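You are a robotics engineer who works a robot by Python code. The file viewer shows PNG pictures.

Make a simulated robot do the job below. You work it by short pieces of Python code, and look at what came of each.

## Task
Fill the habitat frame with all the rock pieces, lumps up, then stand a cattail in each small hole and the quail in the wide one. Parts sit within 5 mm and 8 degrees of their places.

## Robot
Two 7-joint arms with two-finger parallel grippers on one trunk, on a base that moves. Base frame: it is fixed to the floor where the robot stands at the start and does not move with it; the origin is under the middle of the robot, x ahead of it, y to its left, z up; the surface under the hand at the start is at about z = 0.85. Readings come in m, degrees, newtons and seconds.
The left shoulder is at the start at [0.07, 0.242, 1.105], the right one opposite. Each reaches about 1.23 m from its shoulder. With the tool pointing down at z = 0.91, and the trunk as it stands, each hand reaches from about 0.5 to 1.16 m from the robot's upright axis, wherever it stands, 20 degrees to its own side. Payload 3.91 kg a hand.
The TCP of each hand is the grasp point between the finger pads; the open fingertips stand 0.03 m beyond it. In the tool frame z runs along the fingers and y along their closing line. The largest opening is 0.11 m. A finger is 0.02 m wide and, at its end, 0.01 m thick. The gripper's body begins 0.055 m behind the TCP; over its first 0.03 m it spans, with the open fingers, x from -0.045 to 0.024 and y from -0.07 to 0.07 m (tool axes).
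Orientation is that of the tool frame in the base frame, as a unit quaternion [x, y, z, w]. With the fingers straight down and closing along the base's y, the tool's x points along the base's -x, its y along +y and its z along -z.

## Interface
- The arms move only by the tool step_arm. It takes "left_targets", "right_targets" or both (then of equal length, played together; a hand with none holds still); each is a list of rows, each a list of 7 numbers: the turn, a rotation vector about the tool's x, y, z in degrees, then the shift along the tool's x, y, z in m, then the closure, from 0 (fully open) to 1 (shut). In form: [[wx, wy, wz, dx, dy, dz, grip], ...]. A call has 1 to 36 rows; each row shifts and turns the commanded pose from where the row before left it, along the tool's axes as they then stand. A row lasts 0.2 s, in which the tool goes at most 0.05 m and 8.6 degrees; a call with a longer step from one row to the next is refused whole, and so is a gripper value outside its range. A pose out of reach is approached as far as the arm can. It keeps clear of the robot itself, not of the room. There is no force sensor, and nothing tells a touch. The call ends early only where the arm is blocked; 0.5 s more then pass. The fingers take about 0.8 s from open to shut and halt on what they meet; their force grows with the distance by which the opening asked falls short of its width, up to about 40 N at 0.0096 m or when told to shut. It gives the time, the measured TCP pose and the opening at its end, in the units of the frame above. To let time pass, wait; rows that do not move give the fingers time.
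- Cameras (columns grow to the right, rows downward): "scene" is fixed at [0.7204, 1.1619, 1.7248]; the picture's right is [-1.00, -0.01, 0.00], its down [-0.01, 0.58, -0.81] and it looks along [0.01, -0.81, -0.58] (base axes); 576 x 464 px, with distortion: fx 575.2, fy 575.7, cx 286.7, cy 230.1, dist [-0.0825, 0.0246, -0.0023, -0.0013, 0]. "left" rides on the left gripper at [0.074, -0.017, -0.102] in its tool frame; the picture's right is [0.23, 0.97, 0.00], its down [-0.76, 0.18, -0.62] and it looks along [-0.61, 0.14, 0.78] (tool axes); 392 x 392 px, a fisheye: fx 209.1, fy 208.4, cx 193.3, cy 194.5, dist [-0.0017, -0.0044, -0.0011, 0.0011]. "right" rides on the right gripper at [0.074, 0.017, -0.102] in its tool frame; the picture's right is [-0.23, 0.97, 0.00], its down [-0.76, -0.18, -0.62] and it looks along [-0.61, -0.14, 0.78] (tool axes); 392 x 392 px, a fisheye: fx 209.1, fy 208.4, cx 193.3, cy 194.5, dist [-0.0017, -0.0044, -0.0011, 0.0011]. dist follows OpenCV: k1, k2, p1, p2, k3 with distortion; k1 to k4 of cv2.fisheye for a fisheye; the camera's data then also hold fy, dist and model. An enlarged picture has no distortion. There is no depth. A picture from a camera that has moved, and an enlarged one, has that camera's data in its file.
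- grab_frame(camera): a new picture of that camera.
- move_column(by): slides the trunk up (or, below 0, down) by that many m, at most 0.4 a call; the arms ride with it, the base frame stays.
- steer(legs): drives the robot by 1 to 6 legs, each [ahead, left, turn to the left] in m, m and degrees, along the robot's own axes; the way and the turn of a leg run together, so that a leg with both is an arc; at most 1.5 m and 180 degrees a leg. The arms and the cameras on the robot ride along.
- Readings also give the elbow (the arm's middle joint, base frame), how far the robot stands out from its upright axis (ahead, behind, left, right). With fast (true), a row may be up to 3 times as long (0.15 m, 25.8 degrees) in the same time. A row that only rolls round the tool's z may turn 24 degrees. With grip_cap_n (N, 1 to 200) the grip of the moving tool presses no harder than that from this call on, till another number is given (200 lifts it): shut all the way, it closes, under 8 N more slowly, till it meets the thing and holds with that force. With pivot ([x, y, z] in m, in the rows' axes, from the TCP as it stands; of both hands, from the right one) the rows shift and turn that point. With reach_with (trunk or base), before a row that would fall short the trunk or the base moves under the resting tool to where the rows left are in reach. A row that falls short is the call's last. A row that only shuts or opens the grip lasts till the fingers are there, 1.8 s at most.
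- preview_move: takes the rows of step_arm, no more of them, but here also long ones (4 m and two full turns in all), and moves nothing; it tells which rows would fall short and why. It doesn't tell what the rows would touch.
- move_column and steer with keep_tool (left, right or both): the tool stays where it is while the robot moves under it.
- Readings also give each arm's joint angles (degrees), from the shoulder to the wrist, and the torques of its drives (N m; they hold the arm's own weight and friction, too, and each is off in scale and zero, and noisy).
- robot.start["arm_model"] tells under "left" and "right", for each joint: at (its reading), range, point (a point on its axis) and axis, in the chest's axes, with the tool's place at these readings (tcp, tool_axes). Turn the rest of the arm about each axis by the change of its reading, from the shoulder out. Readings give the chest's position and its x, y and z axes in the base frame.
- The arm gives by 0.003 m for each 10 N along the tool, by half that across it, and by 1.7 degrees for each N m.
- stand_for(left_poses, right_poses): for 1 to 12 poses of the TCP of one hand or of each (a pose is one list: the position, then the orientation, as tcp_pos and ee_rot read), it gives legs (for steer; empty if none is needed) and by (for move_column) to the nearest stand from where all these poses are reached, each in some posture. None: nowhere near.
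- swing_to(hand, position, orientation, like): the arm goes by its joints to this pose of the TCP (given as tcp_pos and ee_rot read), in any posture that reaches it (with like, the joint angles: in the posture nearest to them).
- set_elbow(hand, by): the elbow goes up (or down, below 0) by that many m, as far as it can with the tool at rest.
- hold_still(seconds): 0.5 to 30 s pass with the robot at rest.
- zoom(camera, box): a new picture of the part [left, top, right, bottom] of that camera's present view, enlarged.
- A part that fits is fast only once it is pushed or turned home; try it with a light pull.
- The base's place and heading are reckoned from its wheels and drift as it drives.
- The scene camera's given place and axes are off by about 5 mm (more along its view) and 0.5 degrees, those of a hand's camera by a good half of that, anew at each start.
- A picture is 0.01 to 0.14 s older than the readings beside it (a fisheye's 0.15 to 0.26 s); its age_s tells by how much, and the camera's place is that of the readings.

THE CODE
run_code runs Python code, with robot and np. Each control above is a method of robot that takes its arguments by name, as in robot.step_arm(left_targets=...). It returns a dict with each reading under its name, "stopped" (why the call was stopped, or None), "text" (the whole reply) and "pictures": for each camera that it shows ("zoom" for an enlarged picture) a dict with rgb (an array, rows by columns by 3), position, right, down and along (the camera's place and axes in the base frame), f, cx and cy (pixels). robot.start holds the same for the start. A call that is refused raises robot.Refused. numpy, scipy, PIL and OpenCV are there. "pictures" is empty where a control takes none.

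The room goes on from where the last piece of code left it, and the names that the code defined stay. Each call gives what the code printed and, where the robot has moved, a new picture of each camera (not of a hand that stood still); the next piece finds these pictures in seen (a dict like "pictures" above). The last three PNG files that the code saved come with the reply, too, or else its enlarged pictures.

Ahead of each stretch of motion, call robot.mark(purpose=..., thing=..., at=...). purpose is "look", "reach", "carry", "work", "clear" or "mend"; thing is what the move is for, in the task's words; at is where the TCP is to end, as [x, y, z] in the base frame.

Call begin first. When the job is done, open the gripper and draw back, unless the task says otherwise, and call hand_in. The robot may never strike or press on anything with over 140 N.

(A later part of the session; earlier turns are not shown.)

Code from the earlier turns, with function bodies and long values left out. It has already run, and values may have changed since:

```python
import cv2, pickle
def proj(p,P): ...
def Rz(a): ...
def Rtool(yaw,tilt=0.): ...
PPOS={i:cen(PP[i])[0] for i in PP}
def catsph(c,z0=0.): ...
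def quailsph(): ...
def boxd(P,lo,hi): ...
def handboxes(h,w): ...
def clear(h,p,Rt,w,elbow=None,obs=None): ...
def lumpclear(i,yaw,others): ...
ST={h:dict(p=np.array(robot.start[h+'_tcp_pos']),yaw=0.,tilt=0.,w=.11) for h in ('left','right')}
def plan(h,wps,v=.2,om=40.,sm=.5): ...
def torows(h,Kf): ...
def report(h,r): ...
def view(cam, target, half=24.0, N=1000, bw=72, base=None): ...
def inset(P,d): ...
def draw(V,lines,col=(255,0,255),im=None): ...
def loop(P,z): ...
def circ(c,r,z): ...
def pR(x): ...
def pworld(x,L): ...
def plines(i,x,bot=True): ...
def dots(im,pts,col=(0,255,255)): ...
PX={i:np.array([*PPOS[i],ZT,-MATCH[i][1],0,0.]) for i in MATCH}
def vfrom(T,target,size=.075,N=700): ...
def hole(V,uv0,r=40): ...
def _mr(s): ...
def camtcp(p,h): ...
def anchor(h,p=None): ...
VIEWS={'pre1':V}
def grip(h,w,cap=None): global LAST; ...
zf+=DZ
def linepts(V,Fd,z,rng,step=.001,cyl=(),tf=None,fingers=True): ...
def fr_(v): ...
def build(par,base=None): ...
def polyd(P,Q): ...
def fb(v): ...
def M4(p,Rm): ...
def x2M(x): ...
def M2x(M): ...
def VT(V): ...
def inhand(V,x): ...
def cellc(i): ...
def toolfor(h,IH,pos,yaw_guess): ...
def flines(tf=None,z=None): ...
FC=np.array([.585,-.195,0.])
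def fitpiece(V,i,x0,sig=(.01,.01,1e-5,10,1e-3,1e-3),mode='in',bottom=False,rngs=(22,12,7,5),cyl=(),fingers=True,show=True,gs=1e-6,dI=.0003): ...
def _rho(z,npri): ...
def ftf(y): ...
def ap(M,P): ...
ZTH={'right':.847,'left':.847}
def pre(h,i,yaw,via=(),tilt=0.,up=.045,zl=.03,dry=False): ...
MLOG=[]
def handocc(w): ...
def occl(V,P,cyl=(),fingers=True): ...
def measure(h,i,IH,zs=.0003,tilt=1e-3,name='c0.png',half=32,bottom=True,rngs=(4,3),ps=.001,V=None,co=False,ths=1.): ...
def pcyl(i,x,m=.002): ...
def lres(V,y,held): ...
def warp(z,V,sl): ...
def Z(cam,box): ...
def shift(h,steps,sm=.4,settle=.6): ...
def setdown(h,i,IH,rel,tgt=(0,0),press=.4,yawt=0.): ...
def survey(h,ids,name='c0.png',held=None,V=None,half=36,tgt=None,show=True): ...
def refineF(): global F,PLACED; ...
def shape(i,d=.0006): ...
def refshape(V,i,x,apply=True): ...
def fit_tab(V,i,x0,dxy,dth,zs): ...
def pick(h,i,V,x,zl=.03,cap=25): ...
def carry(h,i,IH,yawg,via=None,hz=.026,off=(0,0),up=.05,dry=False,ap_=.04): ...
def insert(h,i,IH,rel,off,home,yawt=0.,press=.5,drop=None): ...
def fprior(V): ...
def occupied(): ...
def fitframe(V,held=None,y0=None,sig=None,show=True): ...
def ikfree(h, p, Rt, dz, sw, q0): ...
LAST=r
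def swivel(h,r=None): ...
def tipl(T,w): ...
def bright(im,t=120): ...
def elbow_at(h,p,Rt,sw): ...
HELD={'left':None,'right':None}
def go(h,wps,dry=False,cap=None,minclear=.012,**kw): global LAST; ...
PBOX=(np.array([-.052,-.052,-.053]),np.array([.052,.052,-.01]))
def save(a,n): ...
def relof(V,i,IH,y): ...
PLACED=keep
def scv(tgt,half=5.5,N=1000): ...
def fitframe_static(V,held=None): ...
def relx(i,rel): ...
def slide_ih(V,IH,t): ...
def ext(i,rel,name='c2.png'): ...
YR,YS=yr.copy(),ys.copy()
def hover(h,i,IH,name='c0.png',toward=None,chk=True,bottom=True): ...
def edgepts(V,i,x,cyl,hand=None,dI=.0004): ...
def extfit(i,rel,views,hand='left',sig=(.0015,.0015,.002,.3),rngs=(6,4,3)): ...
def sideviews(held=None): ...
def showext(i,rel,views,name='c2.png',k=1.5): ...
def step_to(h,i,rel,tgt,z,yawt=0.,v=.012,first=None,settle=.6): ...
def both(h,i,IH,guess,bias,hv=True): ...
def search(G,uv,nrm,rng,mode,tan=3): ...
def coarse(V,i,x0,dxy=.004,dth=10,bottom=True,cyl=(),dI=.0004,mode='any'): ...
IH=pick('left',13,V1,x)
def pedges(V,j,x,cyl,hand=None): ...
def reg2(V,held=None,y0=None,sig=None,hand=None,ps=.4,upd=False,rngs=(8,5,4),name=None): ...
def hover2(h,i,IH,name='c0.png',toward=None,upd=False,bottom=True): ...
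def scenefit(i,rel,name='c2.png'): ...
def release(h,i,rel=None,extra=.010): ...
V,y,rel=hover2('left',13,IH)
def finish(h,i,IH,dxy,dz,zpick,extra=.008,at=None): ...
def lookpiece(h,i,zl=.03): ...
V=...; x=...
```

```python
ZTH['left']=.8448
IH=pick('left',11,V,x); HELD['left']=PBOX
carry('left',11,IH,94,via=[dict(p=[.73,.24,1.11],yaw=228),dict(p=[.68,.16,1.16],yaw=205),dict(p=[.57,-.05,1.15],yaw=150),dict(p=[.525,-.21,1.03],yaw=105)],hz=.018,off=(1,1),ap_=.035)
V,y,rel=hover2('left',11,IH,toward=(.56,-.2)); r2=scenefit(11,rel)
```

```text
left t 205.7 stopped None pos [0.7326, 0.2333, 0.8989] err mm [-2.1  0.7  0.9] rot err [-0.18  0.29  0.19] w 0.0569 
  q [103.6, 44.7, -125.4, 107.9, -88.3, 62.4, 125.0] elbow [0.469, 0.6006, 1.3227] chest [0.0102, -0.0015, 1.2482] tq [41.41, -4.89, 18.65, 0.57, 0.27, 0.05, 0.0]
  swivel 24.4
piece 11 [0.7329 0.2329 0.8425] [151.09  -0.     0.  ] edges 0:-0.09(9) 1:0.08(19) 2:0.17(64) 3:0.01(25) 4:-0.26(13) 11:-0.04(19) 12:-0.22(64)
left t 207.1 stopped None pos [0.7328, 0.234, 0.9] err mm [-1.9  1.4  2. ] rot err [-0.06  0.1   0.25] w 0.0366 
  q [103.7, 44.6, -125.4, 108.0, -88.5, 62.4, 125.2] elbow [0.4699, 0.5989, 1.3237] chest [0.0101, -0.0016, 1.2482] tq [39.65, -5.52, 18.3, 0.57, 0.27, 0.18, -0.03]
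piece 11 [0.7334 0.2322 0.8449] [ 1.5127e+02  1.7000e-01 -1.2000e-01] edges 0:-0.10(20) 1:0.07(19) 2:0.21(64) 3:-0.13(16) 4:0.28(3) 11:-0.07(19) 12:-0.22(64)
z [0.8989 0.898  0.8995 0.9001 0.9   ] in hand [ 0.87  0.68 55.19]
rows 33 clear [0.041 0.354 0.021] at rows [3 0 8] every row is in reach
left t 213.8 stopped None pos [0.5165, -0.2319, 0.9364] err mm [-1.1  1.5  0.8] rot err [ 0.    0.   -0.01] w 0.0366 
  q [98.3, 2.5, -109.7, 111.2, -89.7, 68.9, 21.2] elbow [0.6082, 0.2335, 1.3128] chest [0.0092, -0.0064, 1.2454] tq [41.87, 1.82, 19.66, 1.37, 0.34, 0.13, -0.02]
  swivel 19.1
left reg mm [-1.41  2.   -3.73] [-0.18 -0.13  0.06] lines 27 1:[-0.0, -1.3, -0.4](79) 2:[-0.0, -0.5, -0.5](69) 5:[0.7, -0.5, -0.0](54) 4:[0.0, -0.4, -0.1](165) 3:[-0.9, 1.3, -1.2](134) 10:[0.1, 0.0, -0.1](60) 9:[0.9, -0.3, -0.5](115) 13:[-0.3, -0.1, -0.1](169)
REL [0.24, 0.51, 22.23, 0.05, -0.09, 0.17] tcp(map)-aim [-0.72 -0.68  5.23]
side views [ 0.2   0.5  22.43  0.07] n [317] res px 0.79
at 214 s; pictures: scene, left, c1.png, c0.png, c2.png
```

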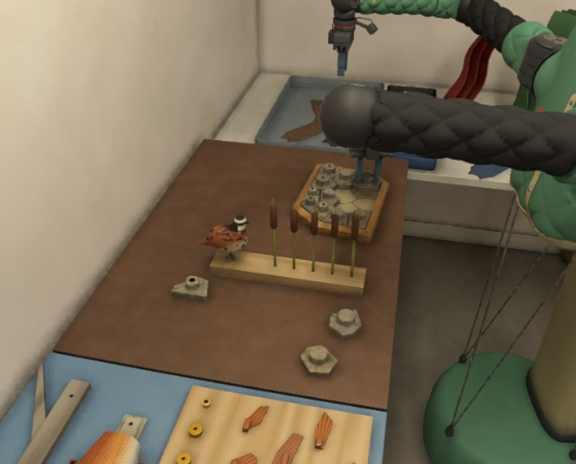

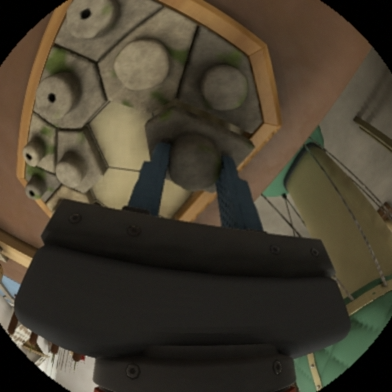

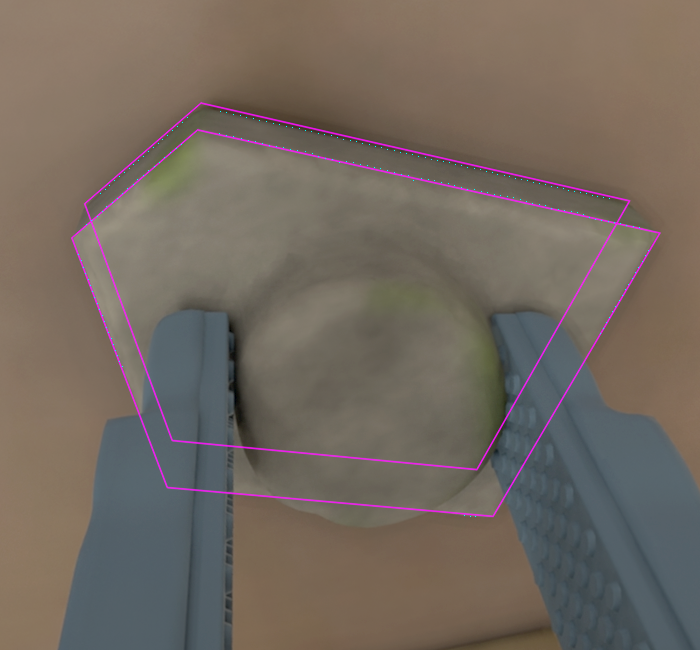

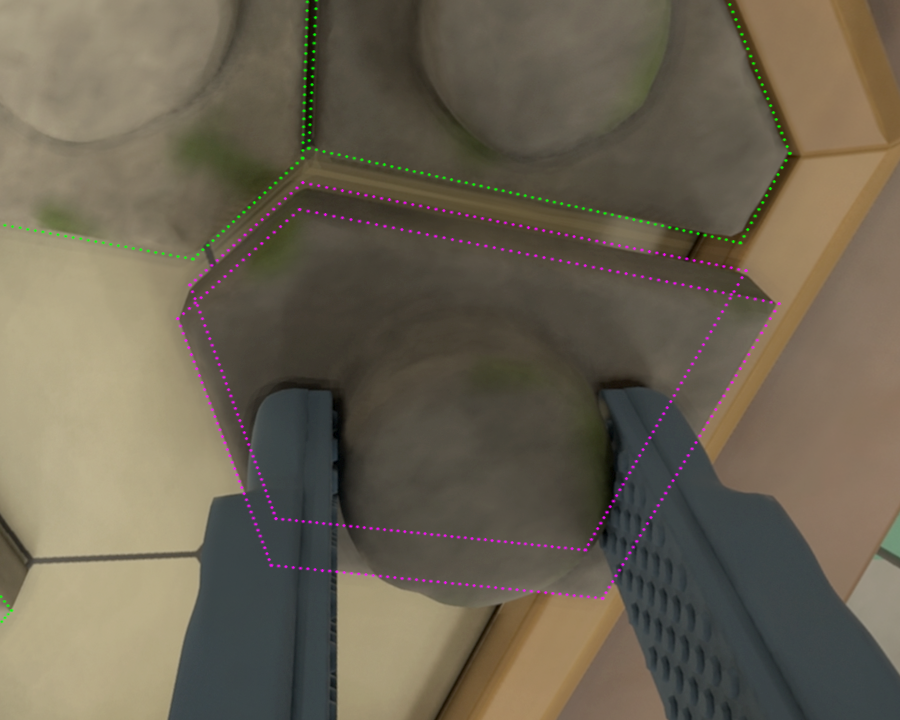

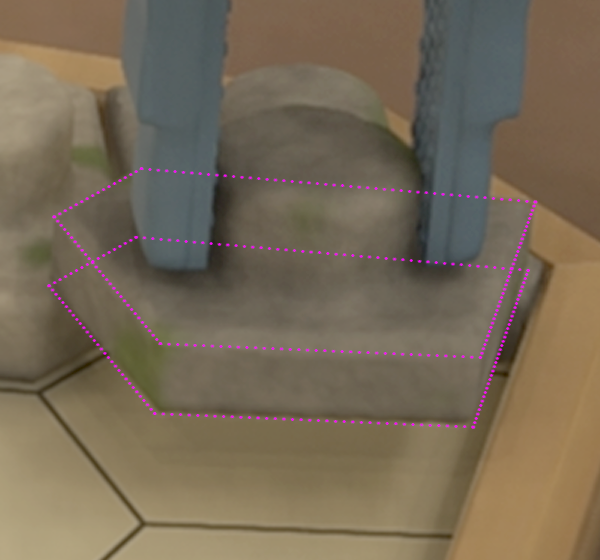

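```python
def insert(h,i,IH,rel,off,home,yawt=0.,press=.6):
    d=np.array(off)-rel[:2]; e=np.array(home)-rel[:2]; a=yawt-rel[3]; s=ST[h]['p']
    robot.mark(purpose='carry',thing='rock piece',at=(s+np.r_[e,1-rel[2]]/1000).tolist())
    shift(h,[(*d,min(0,19-rel[2]),a,.012),(*d,2.6-rel[2],a,.018),(*e,2.0-rel[2],a,.006),(*e,1-press-rel[2],a,.005)],settle=.4)
insert('left',11,IH,rel,(2.2,3.4),(-.9,-.7))
V,y,rel=hover2('left',11,IH,toward=(.56,-.2),bottom=False); r2=scenefit(11,rel)
```

```text
left t 217.3 stopped None pos [0.5174, -0.2346, 0.9168] err mm [0.9 0.  3. ] rot err [0.   0.   0.04] w 0.0366 
  q [96.8, 1.9, -111.0, 110.3, -91.3, 68.1, 21.4] elbow [0.6097, 0.2242, 1.298] chest [0.009, -0.0065, 1.2455] tq [41.73, 2.0, 18.06, 1.99, 0.41, 0.46, 0.0]
  swivel 18.9
left reg mm [-0.76  3.45 -3.22] [-0.14 -0.16  0.1 ] lines 26 1:[-0.2, -1.3, 0.3](64) 2:[0.5, -0.3, -0.7](27) 5:[0.8, 0.0, 0.0](33) 4:[-0.1, -0.8, -0.1](189) 3:[-0.8, 1.2, -1.2](122) 10:[-0.1, -0.4, -0.0](29) 9:[0.9, -0.3, -0.2](98) 13:[-0.2, -0.6, -0.2](161)
REL [0.53, -2.14, 0.88, 0.07, -0.13, 0.19] tcp(map)-aim [ 0.74 -2.08  5.71]
side views [ 0.47 -2.07  0.04 -0.01] n [301] res px 1.41
at 217 s; pictures: scene, left, c0.png, c2.png
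```

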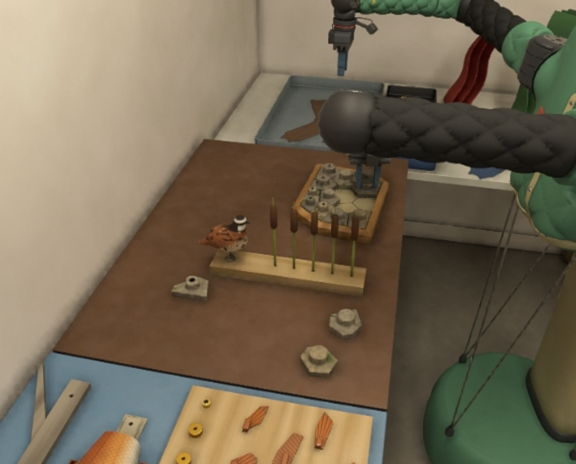

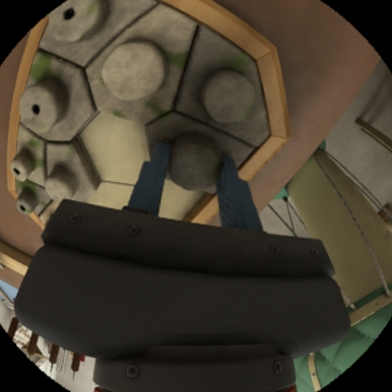

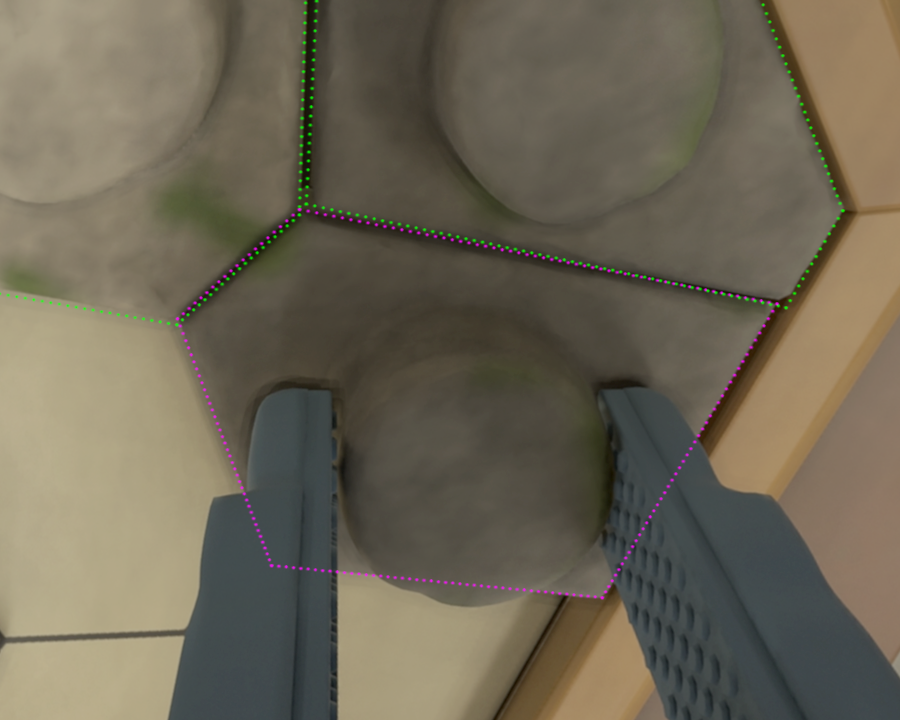

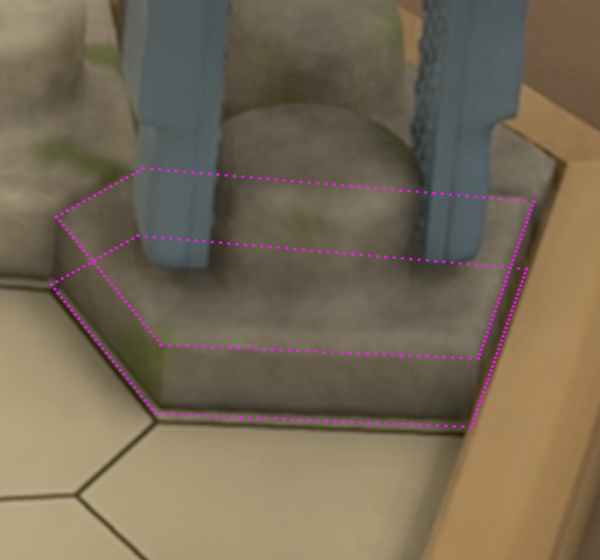

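```python
release('left',11,np.array([.5,-2.0,0,.05]),extra=.008); HELD['left']=None
print([(yw,round(clear('left',np.r_[PPOS[8],.898],Rtool(yw),.05)[0],3)) for yw in range(70,116,5)])
V,x=pre('left',8,92,up=.06,via=[dict(p=[.66,-.10,1.10]),dict(p=[.86,.10,1.13]),dict(p=[.95,.185,1.08])])
```

```text
left t 217.9 stopped None pos [0.5159, -0.2341, 0.9157] err mm [-0.6  0.5  1.9] rot err [0.08 0.08 0.04] w 0.0445 
  q [96.8, 1.9, -111.0, 110.2, -91.2, 68.1, 21.4] elbow [0.6097, 0.2242, 1.298] chest [0.0092, -0.0063, 1.2454] tq [41.74, 0.83, 19.33, 2.13, 0.3, 0.16, 0.03]
[(70, np.float64(0.024)), (75, np.float64(0.028)), (80, np.float64(0.033)), (85, np.float64(0.036)), (90, np.float64(0.03)), (95, np.float64(0.025)), (100, np.float64(0.021)), (105, np.float64(0.017)), (110, np.float64(0.015)), (115, np.float64(0.011))]
rows 27 clear [0.041 0.135 1.   ] at rows [26 21  0] every row is in reach
left t 223.8 stopped None pos [0.9469, 0.1815, 0.9285] err mm [-0.6  1.3  0.5] rot err [0.   0.   0.11] w 0.0494 
  q [92.5, 29.9, -108.2, 73.5, -83.2, 73.8, -45.6] elbow [0.5568, 0.4809, 1.2567] chest [0.0115, -0.0033, 1.2471] tq [52.16, -0.26, 19.2, -0.83, 0.39, 0.06, -0.07]
  swivel 15.8
piece 8 [0.9459 0.1807 0.8426] [-83.8  -0.   -0. ] edges 0:-0.24(52) 1:0.18(23) 2:-0.07(50) 3:-0.12(32) 4:0.26(14) 10:-0.02(56)
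piece minus tcp mm [ -2.1  -0.7 -84.8] map diff [-1.6  1. ]
at 224 s; pictures: scene, left, c0.png
```

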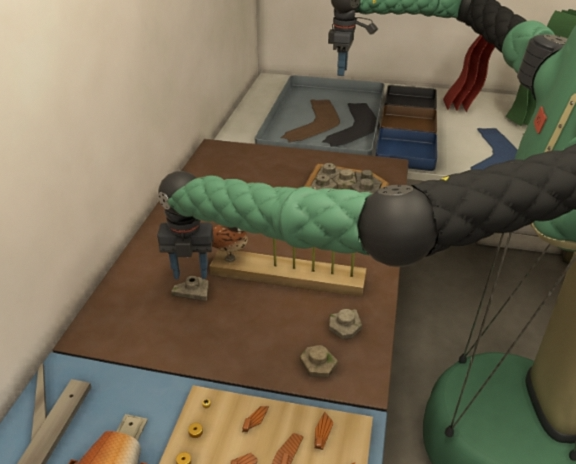

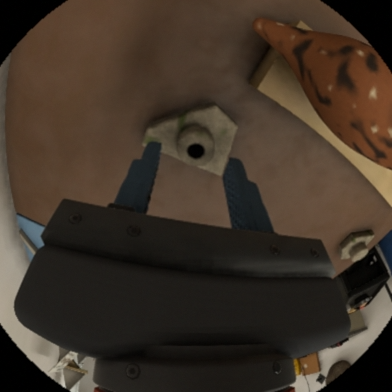

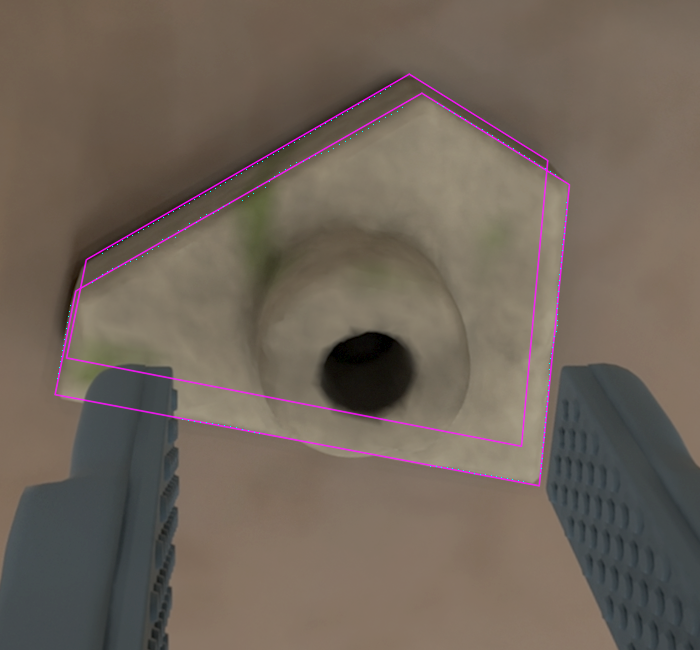

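```python
IH=pick('left',8,V,x); HELD['left']=PBOX
carry('left',8,IH,176,via=[dict(p=[.945,.165,1.07],yaw=97),dict(p=[.84,.02,1.11],yaw=120),dict(p=[.57,-.16,1.02],yaw=170)],hz=.018,off=(.5,-.5),ap_=.035)
V,y,rel=hover2('left',8,IH,toward=(.56,-.2)); r2=scenefit(8,rel)
```

```text
left t 225.1 stopped None pos [0.9452, 0.1795, 0.8991] err mm [-0.2 -0.3  1.1] rot err [0.   0.   0.11] w 0.0494 
  q [91.4, 29.4, -109.7, 73.2, -83.3, 71.7, -45.5] elbow [0.5581, 0.4786, 1.245] chest [0.011, -0.0035, 1.2455] tq [52.58, -1.25, 19.03, -0.93, 0.37, 0.19, -0.11]
  swivel 16.8
piece 8 [0.9449 0.1826 0.8436] [-83.86  -0.    -0.  ] edges 0:-0.17(47) 1:0.12(23) 2:-0.23(14) 3:-0.10(22) 4:0.26(9) 10:-0.04(56) 11:0.75(0)
left t 226.4 stopped None pos [0.9457, 0.1798, 0.8993] err mm [0.3 0.  1.3] rot err [ 0.16  0.16 -0.06] w 0.0309 
  q [91.4, 29.3, -109.7, 73.0, -83.2, 72.0, -45.6] elbow [0.5623, 0.4756, 1.2448] chest [0.0111, -0.0035, 1.2454] tq [52.63, -1.08, 19.34, -1.09, 0.38, 0.25, -0.01]
piece 8 [0.9436 0.1818 0.845 ] [-83.68   0.14   0.25] edges 0:0.10(49) 1:0.17(23) 2:-0.17(15) 3:0.32(11) 4:0.04(14) 10:-0.06(56) 11:-0.43(0)
z [0.8991 0.898  0.899  0.8991 0.8993] in hand [-0.7   0.72 54.15]
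rows 30 clear [0.029 0.136 0.002] at rows [0 4 3] every row is in reach
Traceback (most recent call last):
  File "code82", line 3, in <module>
    carry('left',8,IH,176,via=[dict(p=[.945,.165,1.07],yaw=97),dict(p=[.84,.02,1.11],yaw=120),dict(p=[.57,-.16,1.02],yaw=170)],hz=.018,off=(.5,-.5),ap_=.035)
    ~~~~~^^^^^^^^^^^^^^^^^^^^^^^^^^^^^^^^^^^^^^^^^^^^^^^^^^^^^^^^^^^^^^^^^^^^^^^^^^^^^^^^^^^^^^^^^^^^^^^^^^^^^^^^^^^^^^^^^^^^^^^^^^^^^^^^^^^^^^^^^^^^^^^^^^^^
  File "code43", line 22, in carry
    go(h,W,dry=True)
    ~~^^^^^^^^^^^^^^
  File "code56", line 18, in go
    print('rows',len(rows),'clear',np.round(cl.min(0),3),'at rows',cl.argmin(0),tx); assert cl.min()>minclear and 'every row is in reach' in tx; return Kf
                                                                                            ^^^^^^^^^^^^^^^^^^^^^^^^^^^^^^^^^^^^^^^^^^^^^^^^^^^
AssertionError
at 226 s; pictures: scene, left, c1.png
```

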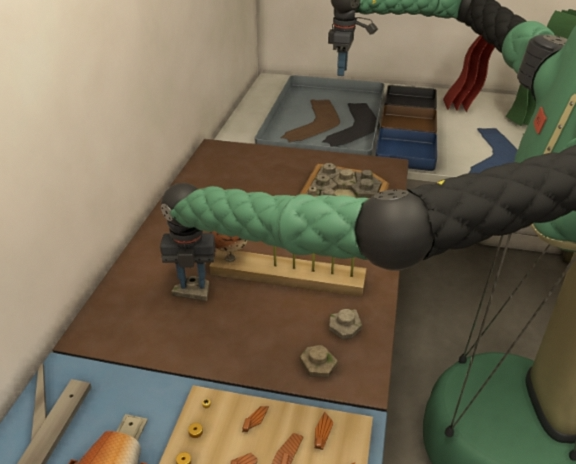

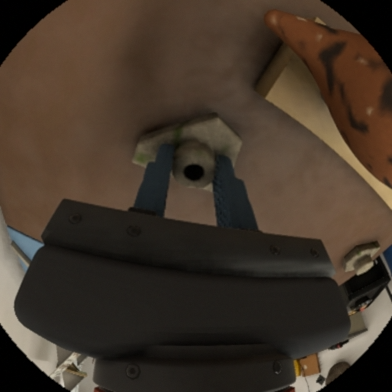

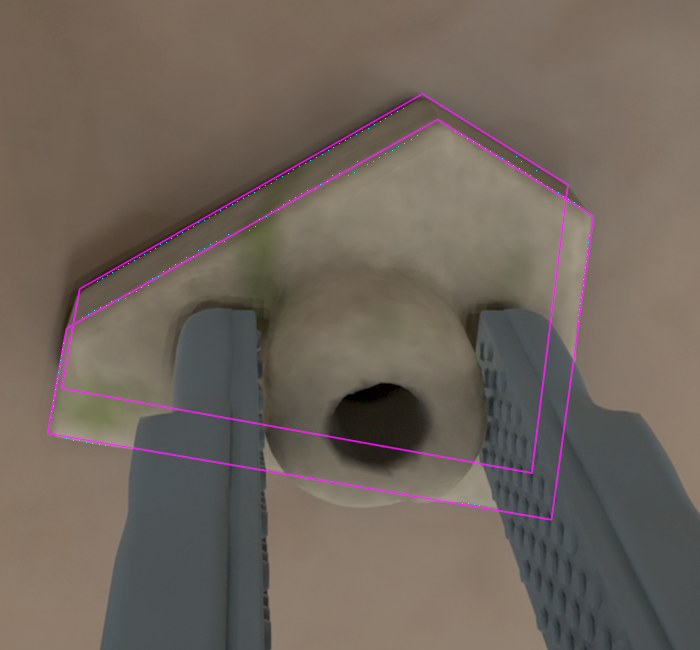

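```python
HELD['left']=(np.array([-.034,-.052,-.053]),np.array([.034,.04,-.01]))
carry('left',8,IH,176,via=[dict(p=[.955,.18,1.075],yaw=95),dict(p=[.84,.02,1.115],yaw=120),dict(p=[.57,-.16,1.02],yaw=170)],hz=.018,off=(.5,-.5),ap_=.035)
V,y,rel=hover2('left',8,IH,toward=(.56,-.2)); r2=scenefit(8,rel)
```

```text
rows 30 clear [0.029 0.132 0.027] at rows [0 5 2] every row is in reach
left t 232.5 stopped None pos [0.525, -0.1706, 0.9373] err mm [0.2 0.6 2.7] rot err [ 0.23 -0.01  0.12] w 0.0309 
  q [102.5, 6.9, -115.2, 115.8, -89.1, 63.6, 101.9] elbow [0.6032, 0.2747, 1.3542] chest [0.0107, -0.0071, 1.2513] tq [42.43, 1.66, 18.18, 1.02, 0.36, 0.18, -0.04]
  swivel 24.4
left reg mm [-1.8   0.37 -3.75] [ 0.08 -0.21  0.11] lines 87 1:[-0.2, -1.4, 0.5](41) 2:[0.2, 0.6, -1.3](82) 4:[-0.9, -1.6, -1.5](120) 6:[-0.9, 1.9, 0.2](100) 3:[-0.6, 0.9, -0.3](141) 7:[-0.3, 0.9, 0.3](98) 9:[1.3, -0.9, -0.4](91) 13:[-0.1, -1.1, 0.2](132) 11:[0.4, -1.5, 0.3](92)
REL [1.68, 0.15, 23.28, 0.09, 0.13, 0.15] tcp(map)-aim [1.36 0.5  6.28]
side views [ 1.93  0.14 23.    0.03] n [357] res px 0.63
at 233 s; pictures: scene, left, c0.png, c2.png
```

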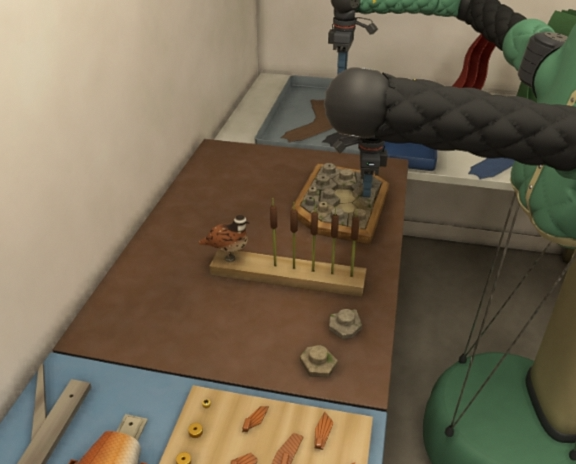

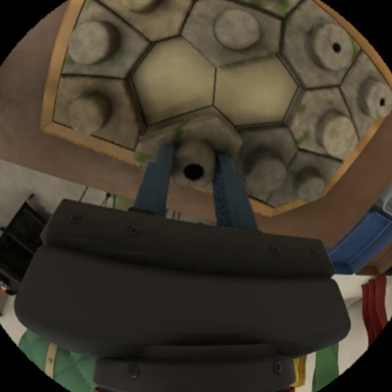

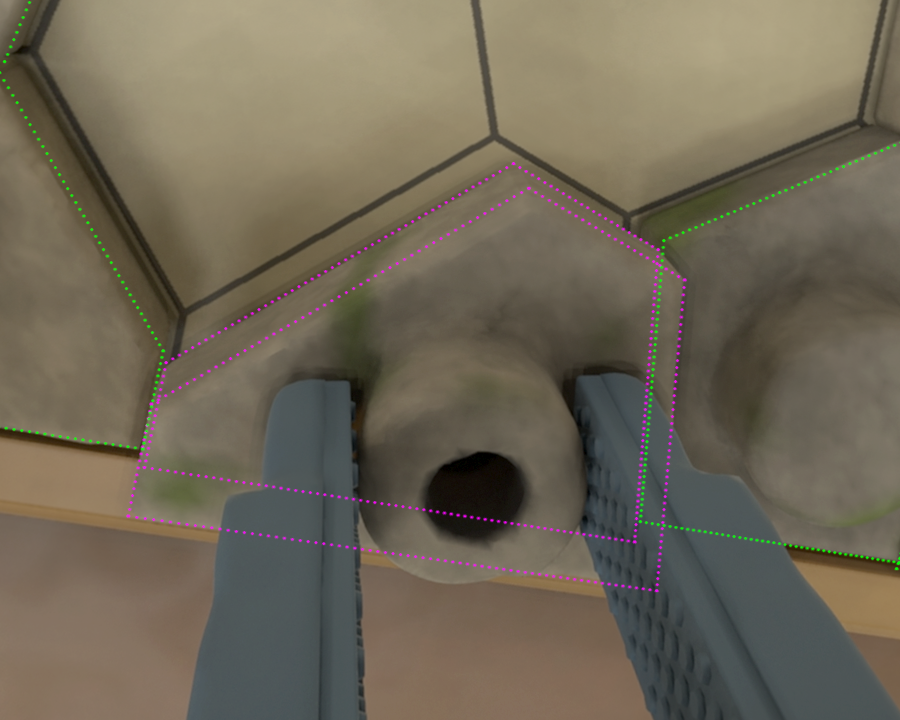

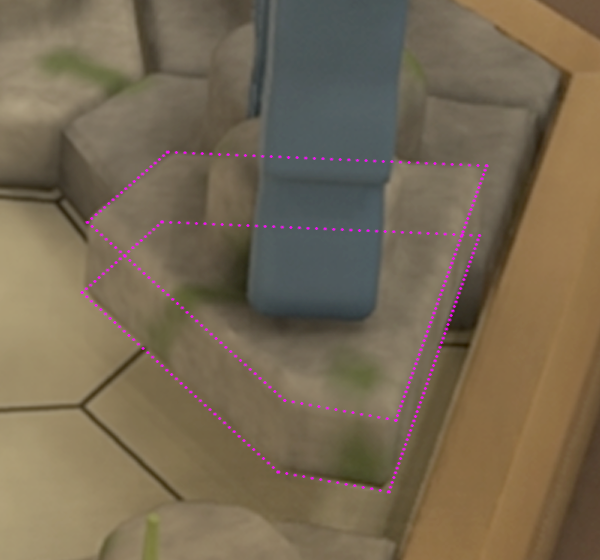

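```python
rel[0]=1.8; rel[2]=23.1
insert('left',8,IH,rel,(1.4,-.5),(-.9,0.))
V,y,rel=hover2('left',8,IH,toward=(.56,-.2),bottom=False); r2=scenefit(8,rel)
```

```text
left t 235.4 stopped None pos [0.5224, -0.171, 0.9153] err mm [0.3 0.4 3.4] rot err [-0.11  0.12  0.32] w 0.0309 
  q [101.2, 6.3, -116.8, 115.3, -90.9, 62.2, 102.7] elbow [0.602, 0.2699, 1.3418] chest [0.0092, -0.0062, 1.2542] tq [40.2, 0.87, 16.37, 1.49, 0.3, 0.08, -0.07]
  swivel 24.6
left reg mm [-1.88 -0.34 -2.86] [ 0.11 -0.17 -0.03] lines 29 2:[1.1, 0.7, -0.4](59) 4:[-0.7, -1.8, -1.5](78) 6:[-1.0, 1.5, 0.0](102) 3:[-0.9, 1.0, -0.2](118) 7:[-0.0, 0.3, -0.1](48) 9:[1.2, -0.9, -0.2](77) 13:[-0.2, -0.9, 0.1](100) 11:[0.4, -1.5, 0.2](77)
REL [-0.81, -0.39, 1.03, 0.2, -0.09, 0.3] tcp(map)-aim [1.71 0.32 6.72]
side views [-0.37 -0.42  1.13  0.06] n [296] res px 0.60
at 235 s; pictures: scene, left, c0.png, c2.png
```

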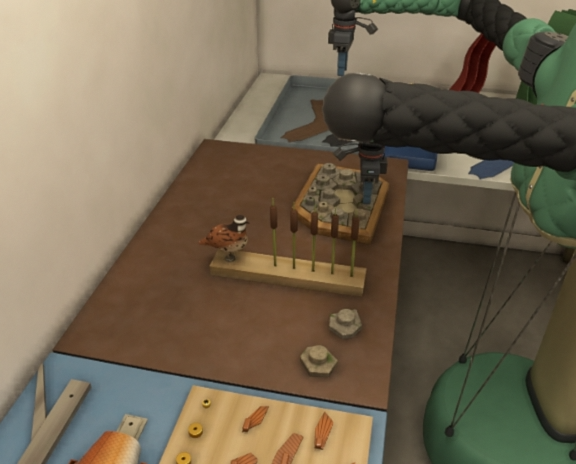

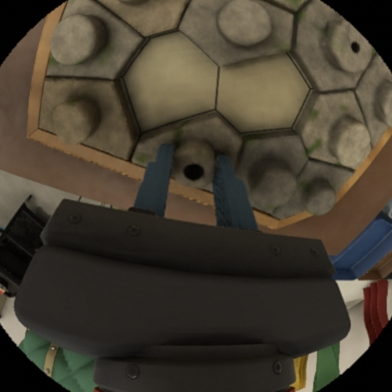

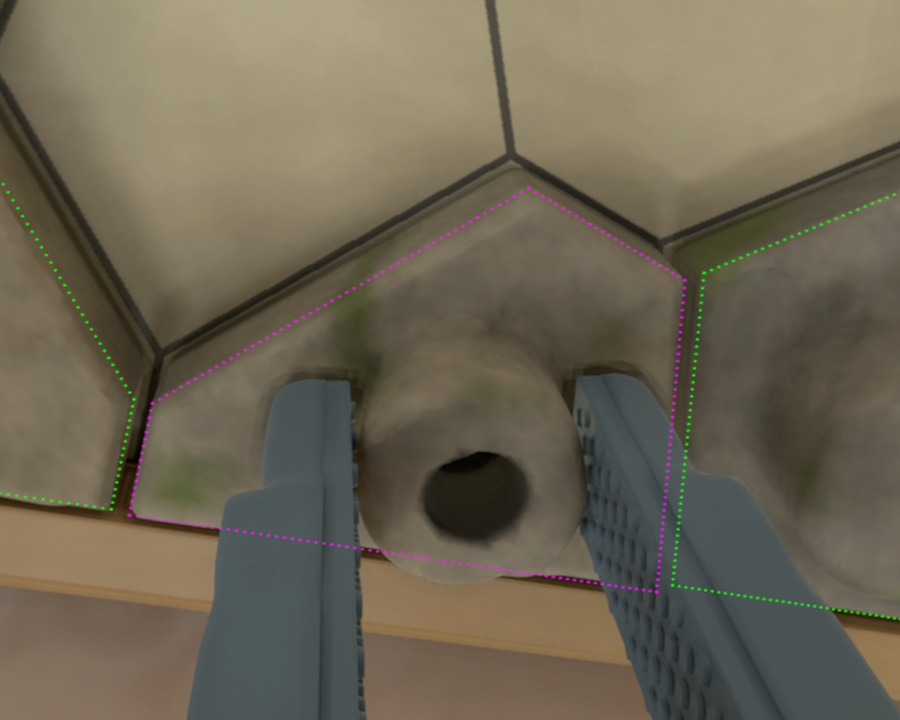

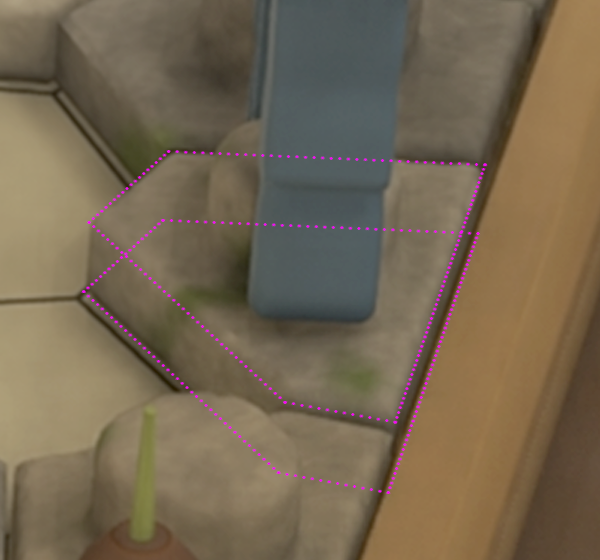

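```python
release('left',8,np.array([-.6,-.4,0,.1]),extra=.008); HELD['left']=None
for j,v in {3:(-.8,1.0,-.4),6:(-.6,1.3,0),7:(-.1,.5,0),2:(.3,.2,-.8),9:(.9,-.7,-.1),13:(-.2,-.7,0),11:(.4,-1.7,.2),1:(-.2,-.9,0),4:(-.2,-.7,-.5)}.items(): PLACED[j]=np.r_[cellc(j)+np.array(v[:2])/1000,zf+.001,v[2],0,0]
V,x=pre('left',12,155,up=.06,via=[dict(p=[.54,-.05,1.135],yaw=170),dict(p=[.58,.22,1.14],yaw=160),dict(p=[.607,.29,1.07],yaw=155)])
```

```text
left t 236.2 stopped None pos [0.522, -0.17, 0.9132] err mm [-0.1  1.4  1.3] rot err [-0.11  0.12  0.32] w 0.0391 
  q [101.1, 6.2, -116.8, 115.4, -91.0, 62.1, 102.8] elbow [0.6049, 0.2715, 1.3437] chest [0.009, -0.0063, 1.2542] tq [39.39, 1.45, 16.32, 1.1, 0.35, 0.13, -0.08]
rows 25 clear [0.045 0.453 1.   ] at rows [13 22  0] every row is in reach
left t 241.8 stopped None pos [0.6056, 0.2844, 0.9306] err mm [-1.3  0.9  2.6] rot err [ 0.22 -0.05  0.18] w 0.0581 
  q [103.4, 59.6, -121.9, 125.4, -96.9, 69.5, 40.4] elbow [0.367, 0.6934, 1.3044] chest [0.0089, -0.0018, 1.2517] tq [31.41, -5.65, 17.77, 4.23, 0.37, 0.13, -0.13]
  swivel 16.9
piece 12 [0.6025 0.282  0.8446] [79.82 -0.    0.  ] edges 0:-0.03(33) 1:0.10(28) 2:-0.02(55) 3:0.04(17) 4:-0.02(11) 5:0.01(11) 11:-0.41(1)
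piece minus tcp mm [ -1.3  -3.  -86.1] map diff [-4.3 -1. ]
at 242 s; pictures: scene, left, c0.png
```

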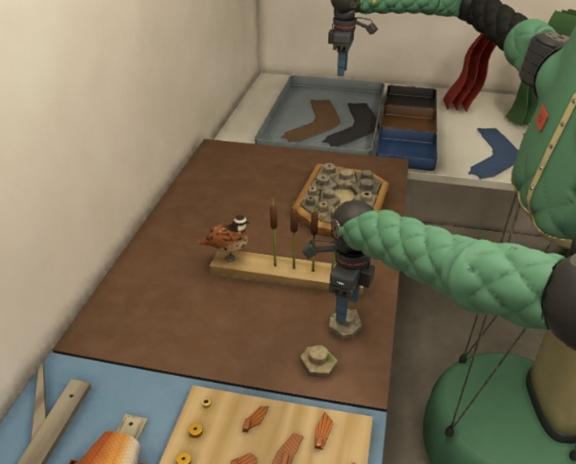

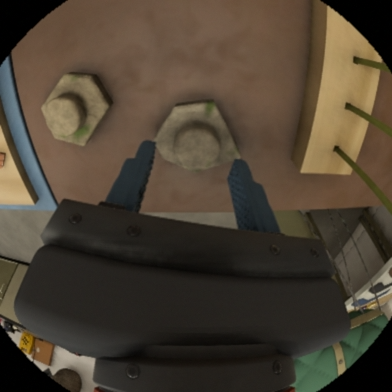

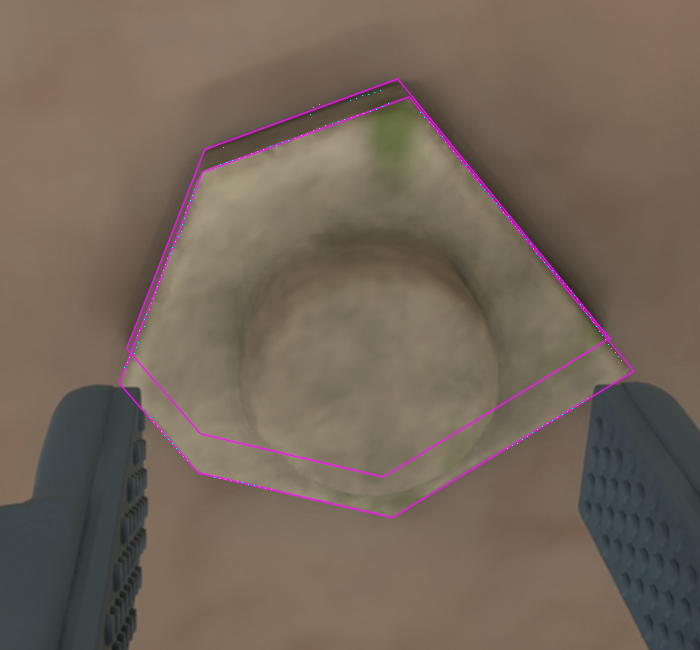

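```python
IH=pick('left',12,V,x); HELD['left']=PBOX
carry('left',12,IH,75,via=[dict(p=[.60,.275,1.11],yaw=148),dict(p=[.585,.19,1.16],yaw=132),dict(p=[.575,.0,1.15],yaw=102),dict(p=[.575,-.13,1.03],yaw=79)],hz=.0155,off=(-.8,1.0),ap_=.045)
V,y,rel=hover2('left',12,IH,toward=(.56,-.2)); r2=scenefit(12,rel)
```

```text
left t 243.2 stopped None pos [0.6059, 0.2817, 0.8988] err mm [0.5 1.  0.8] rot err [0.25 0.06 0.18] w 0.0581 
  q [101.0, 58.4, -123.1, 124.4, -99.5, 67.2, 41.5] elbow [0.376, 0.6866, 1.2944] chest [0.009, -0.0008, 1.2532] tq [32.4, -4.73, 17.97, 4.84, 0.36, 0.21, -0.11]
  swivel 18.2
piece 12 [0.604  0.2803 0.843 ] [80.31 -0.    0.  ] edges 0:-0.02(18) 1:0.12(28) 2:-0.12(38) 3:-0.05(3) 4:-0.26(7) 5:-0.24(4) 11:-0.46(11)
left t 244.4 stopped None pos [0.6062, 0.2821, 0.8989] err mm [0.8 1.4 0.9] rot err [-0.09  0.14  0.04] w 0.0372 
  q [100.9, 58.5, -123.0, 124.3, -99.2, 67.1, 41.2] elbow [0.3786, 0.6856, 1.2958] chest [0.009, -0.0008, 1.2532] tq [31.5, -5.54, 17.22, 4.4, 0.33, 0.32, -0.01]
piece 12 [0.6033 0.2819 0.8451] [79.74 -0.16  0.27] edges 0:-0.06(31) 1:0.22(28) 2:-0.07(44) 11:-0.32(16)
z [0.8988 0.898  0.8992 0.8995 0.8989] in hand [-0.64  0.76 54.33]
rows 30 clear [0.049 0.442 0.023] at rows [ 3 22  8] every row is in reach
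left t 250.5 stopped None pos [0.575, -0.1444, 0.932] err mm [ 0.3  1.3 -0.3] rot err [0.04 0.32 0.25] w 0.037 
  q [97.2, 12.5, -111.6, 112.6, -91.3, 68.6, -5.3] elbow [0.6007, 0.3258, 1.3094] chest [0.0108, -0.0057, 1.2545] tq [43.79, 0.4, 19.62, 2.37, 0.4, 0.13, 0.0]
  swivel 18.3
left reg mm [-1.23  2.31 -2.7 ] [-0.14 -0.03  0.13] lines 30 2:[-0.2, 0.9, -1.0](79) 5:[1.1, -0.2, 0.1](74) 6:[0.2, 0.9, -0.8](60) 3:[-0.9, 1.3, -0.5](118) 10:[-0.1, -0.7, 0.1](95) 7:[-0.1, 0.5, -0.1](35) 9:[0.7, -0.6, -0.3](91) 13:[-0.0, -0.6, 0.4](66) 11:[0.5, -1.3, 0.5](143) 8:[-0.8, -1.3, -0.1](129)
REL [0.21, 0.15, 17.86, 0.18, 0.24, 0.4] tcp(map)-aim [ 1.28 -0.98  3.35]
side views [ 0.46  0.19 17.01  0.27] n [135] res px 1.25
at 251 s; pictures: scene, left, c1.png, c0.png, c2.png
```

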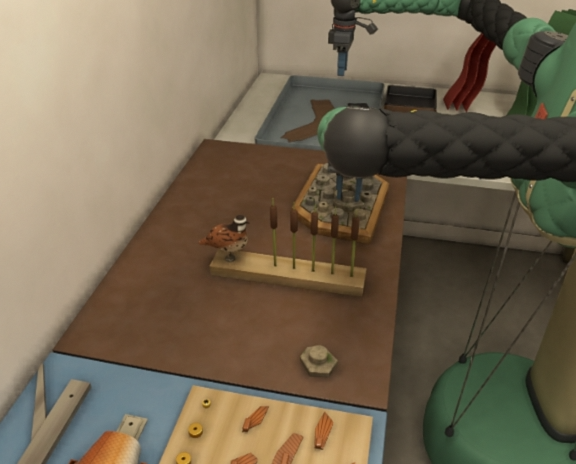

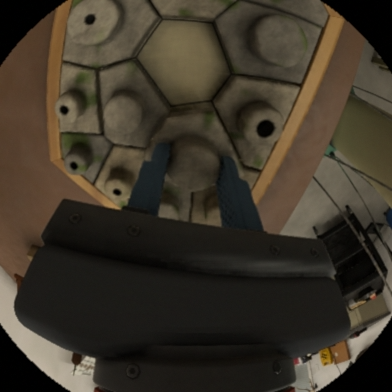

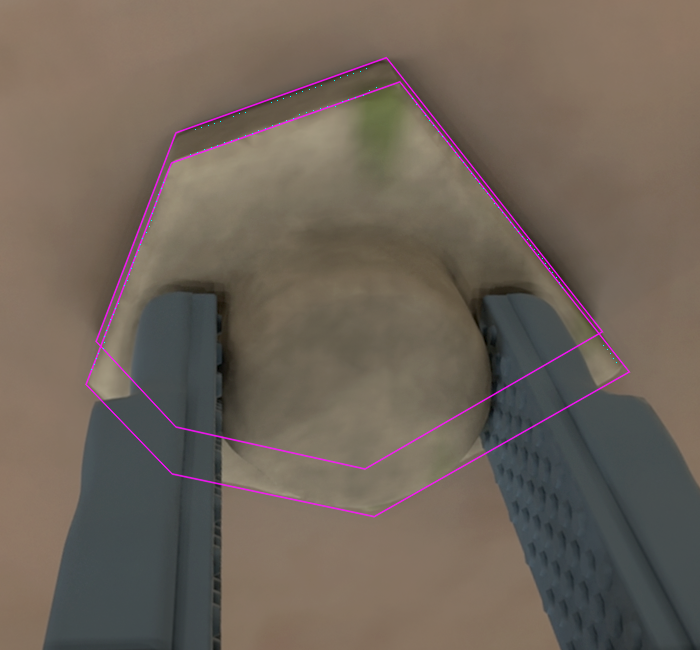

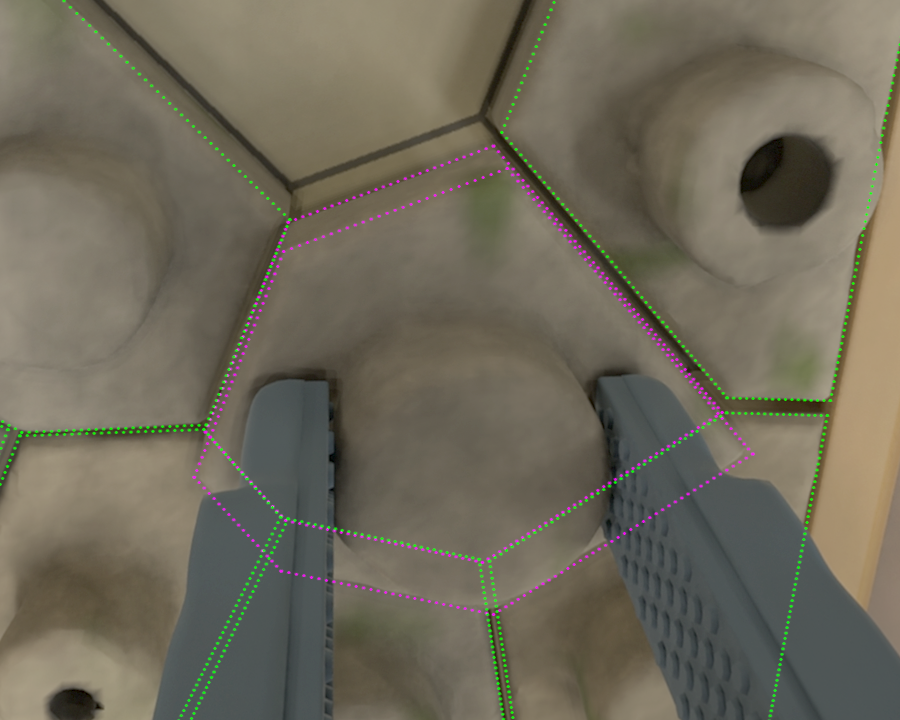

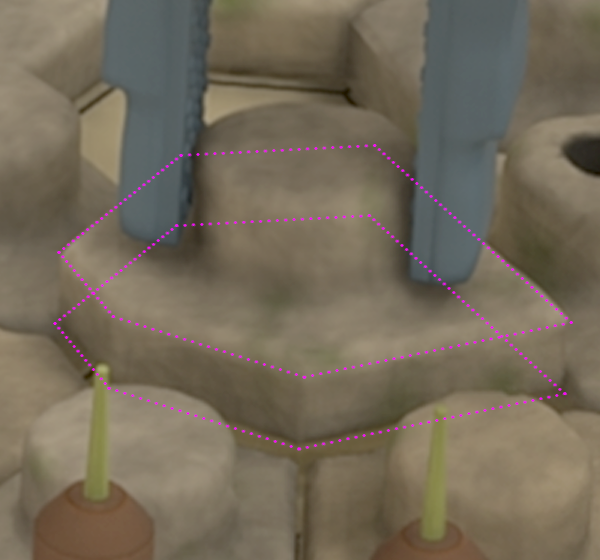

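```python
shift('left',[(-1.25,.5,-.5,-.2,.003),(-1.25,.5,-6.5,-.2,.007)],settle=.3)
V,y,rel=hover2('left',12,IH,toward=(.56,-.2)); r2=scenefit(12,rel)
```

```text
left t 252.8 stopped None pos [0.5754, -0.1435, 0.9275] err mm [2.  1.7 1.7] rot err [ 0.16 -0.02  0.29] w 0.037 
  q [96.9, 12.5, -112.0, 112.7, -92.0, 68.5, -5.3] elbow [0.6028, 0.3253, 1.3046] chest [0.0108, -0.0057, 1.2545] tq [43.91, -0.14, 19.52, 2.83, 0.31, 0.09, -0.01]
  swivel 18.1
left reg mm [-0.75  2.45 -2.53] [-0.15 -0.03  0.17] lines 30 2:[-0.2, 0.7, -0.9](80) 5:[0.9, -0.3, 0.0](63) 6:[-0.6, 1.4, 0.3](60) 3:[-0.9, 1.2, -0.5](117) 10:[-0.0, -0.8, 0.0](91) 7:[0.2, 0.5, -0.2](34) 9:[0.3, -0.7, 0.4](85) 13:[0.1, -0.5, 0.5](57) 11:[0.7, -1.1, 0.5](146) 8:[-0.1, -1.0, 0.0](184)
REL [-0.2, 1.72, 11.69, -0.2, 0.46, 0.26] tcp(map)-aim [ 1.98 -0.12  3.68]
side views [-0.79  1.76 10.95 -0.16] n [75] res px 1.44
at 253 s; pictures: scene, left, c0.png, c2.png
```

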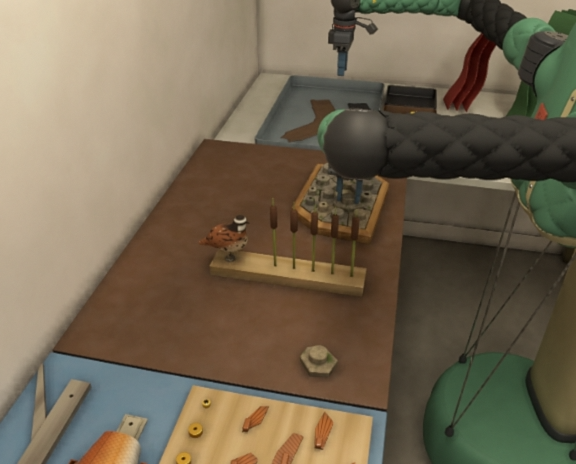

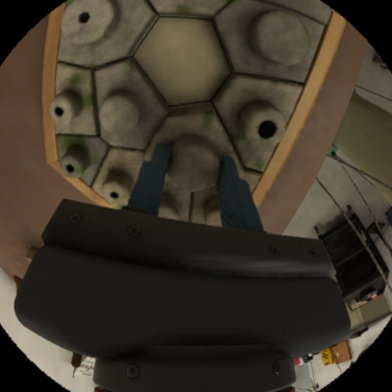

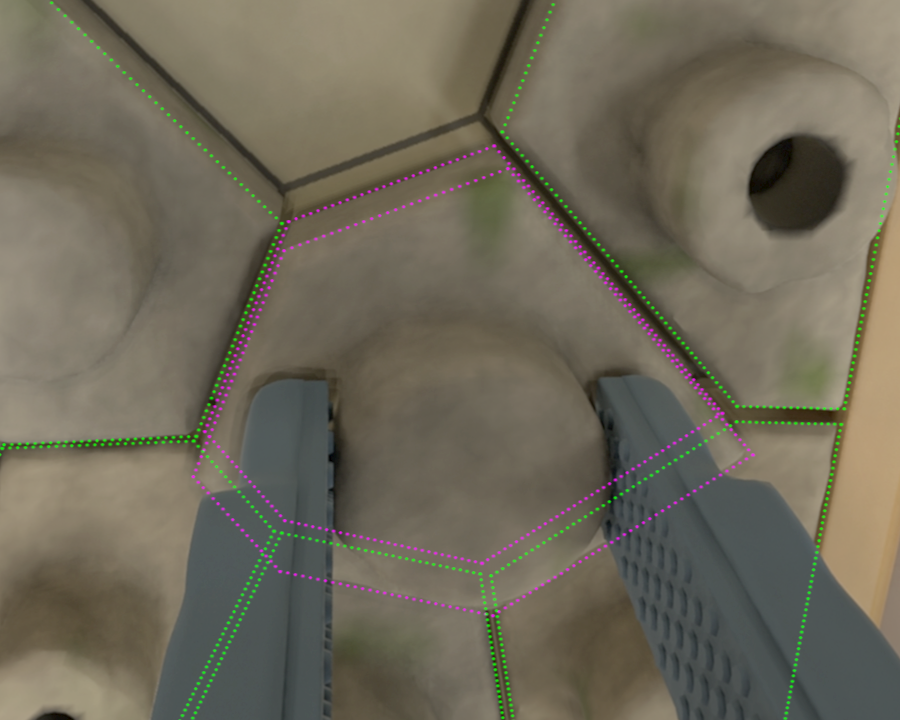

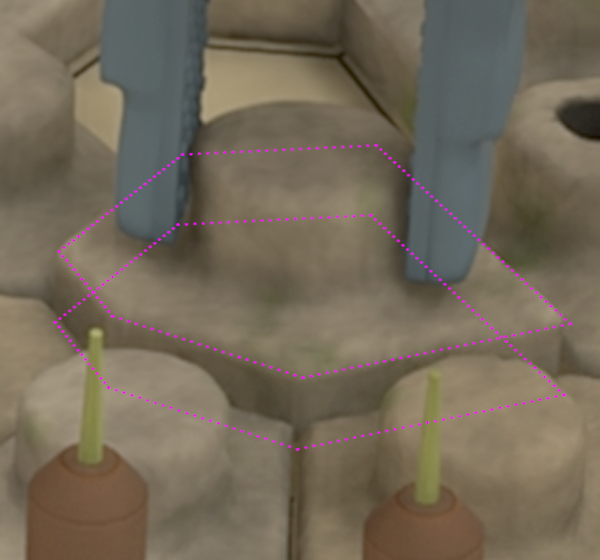

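```python
finish('left',12,IH,(0,0),-10.9,.899,extra=.007)
V,x=pre('left',14,45,up=.06,via=[dict(p=[.58,-.04,1.135],yaw=68),dict(p=[.63,.23,1.14],yaw=55),dict(p=[.665,.38,1.04],yaw=45)])
```

```text
left t 254.5 stopped None pos [0.5738, -0.1436, 0.9161] err mm [0.4 1.6 1.2] rot err [0.09 0.07 0.13] w 0.037 
  q [96.2, 12.2, -112.5, 112.3, -92.8, 68.1, -5.1] elbow [0.6046, 0.3236, 1.2993] chest [0.0107, -0.0057, 1.2545] tq [43.32, 0.14, 19.47, 2.26, 0.39, 0.14, -0.04]
  swivel 18.3
no lines
left reg mm [-1.45  3.35 -3.02] [-0.15 -0.07  0.11] lines 0 2:[-0.2, 0.8, -0.7](76) 5:[1.1, -0.3, 0.2](77) 6:[0.2, 0.8, -0.8](52) 3:[-0.9, 1.1, -0.5](112) 10:[-0.1, -0.8, 0.2](101) 7:[-0.2, 0.5, -0.1](32) 9:[0.9, -0.7, -0.2](89) 13:[0.0, -0.7, 0.2](54) 11:[0.4, -1.6, 0.6](137) 8:[-0.7, -0.3, 0.4](126)
REL [-1.24, 0.19, 1.92, -0.07, 0.48, 0.22] tcp(map)-aim [ 0.91 -1.67  4.81]
height over floor by readings mm 1.1
left t 255.9 stopped None pos [0.5738, -0.1447, 0.9163] err mm [0.4 0.5 1.4] rot err [-0.05  0.25  0.13] w 0.0493 
  q [96.1, 12.4, -112.4, 112.3, -92.7, 67.9, -5.4] elbow [0.6072, 0.3244, 1.2934] chest [0.0106, -0.0057, 1.2545] tq [42.3, 0.29, 19.42, 3.0, 0.3, 0.05, -0.07]
rows 26 clear [0.044 0.441 1.   ] at rows [12 23  0] every row is in reach
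left t 261.6 stopped None pos [0.6657, 0.39, 0.9288] err mm [-1.7  0.7  0.8] rot err [0.38 0.28 0.03] w 0.0561 
  q [98.6, 66.3, -114.9, 115.2, -94.5, 73.2, -86.1] elbow [0.3202, 0.7237, 1.2739] chest [0.0089, -0.0018, 1.2491] tq [30.64, -4.9, 19.24, 3.78, 0.32, 0.09, -0.03]
  swivel 13.6
piece 14 [0.6676 0.3889 0.8438] [-174.24    0.     -0.  ] edges 0:0.13(46) 1:-0.07(32) 2:-0.06(32) 3:-0.10(15) 4:-0.12(12) 5:0.03(28) 10:-0.11(46)
piece minus tcp mm [  0.4  -0.8 -85.7] map diff [0.2 0.1]
at 262 s; pictures: scene, left, c2.png, c0.png
```

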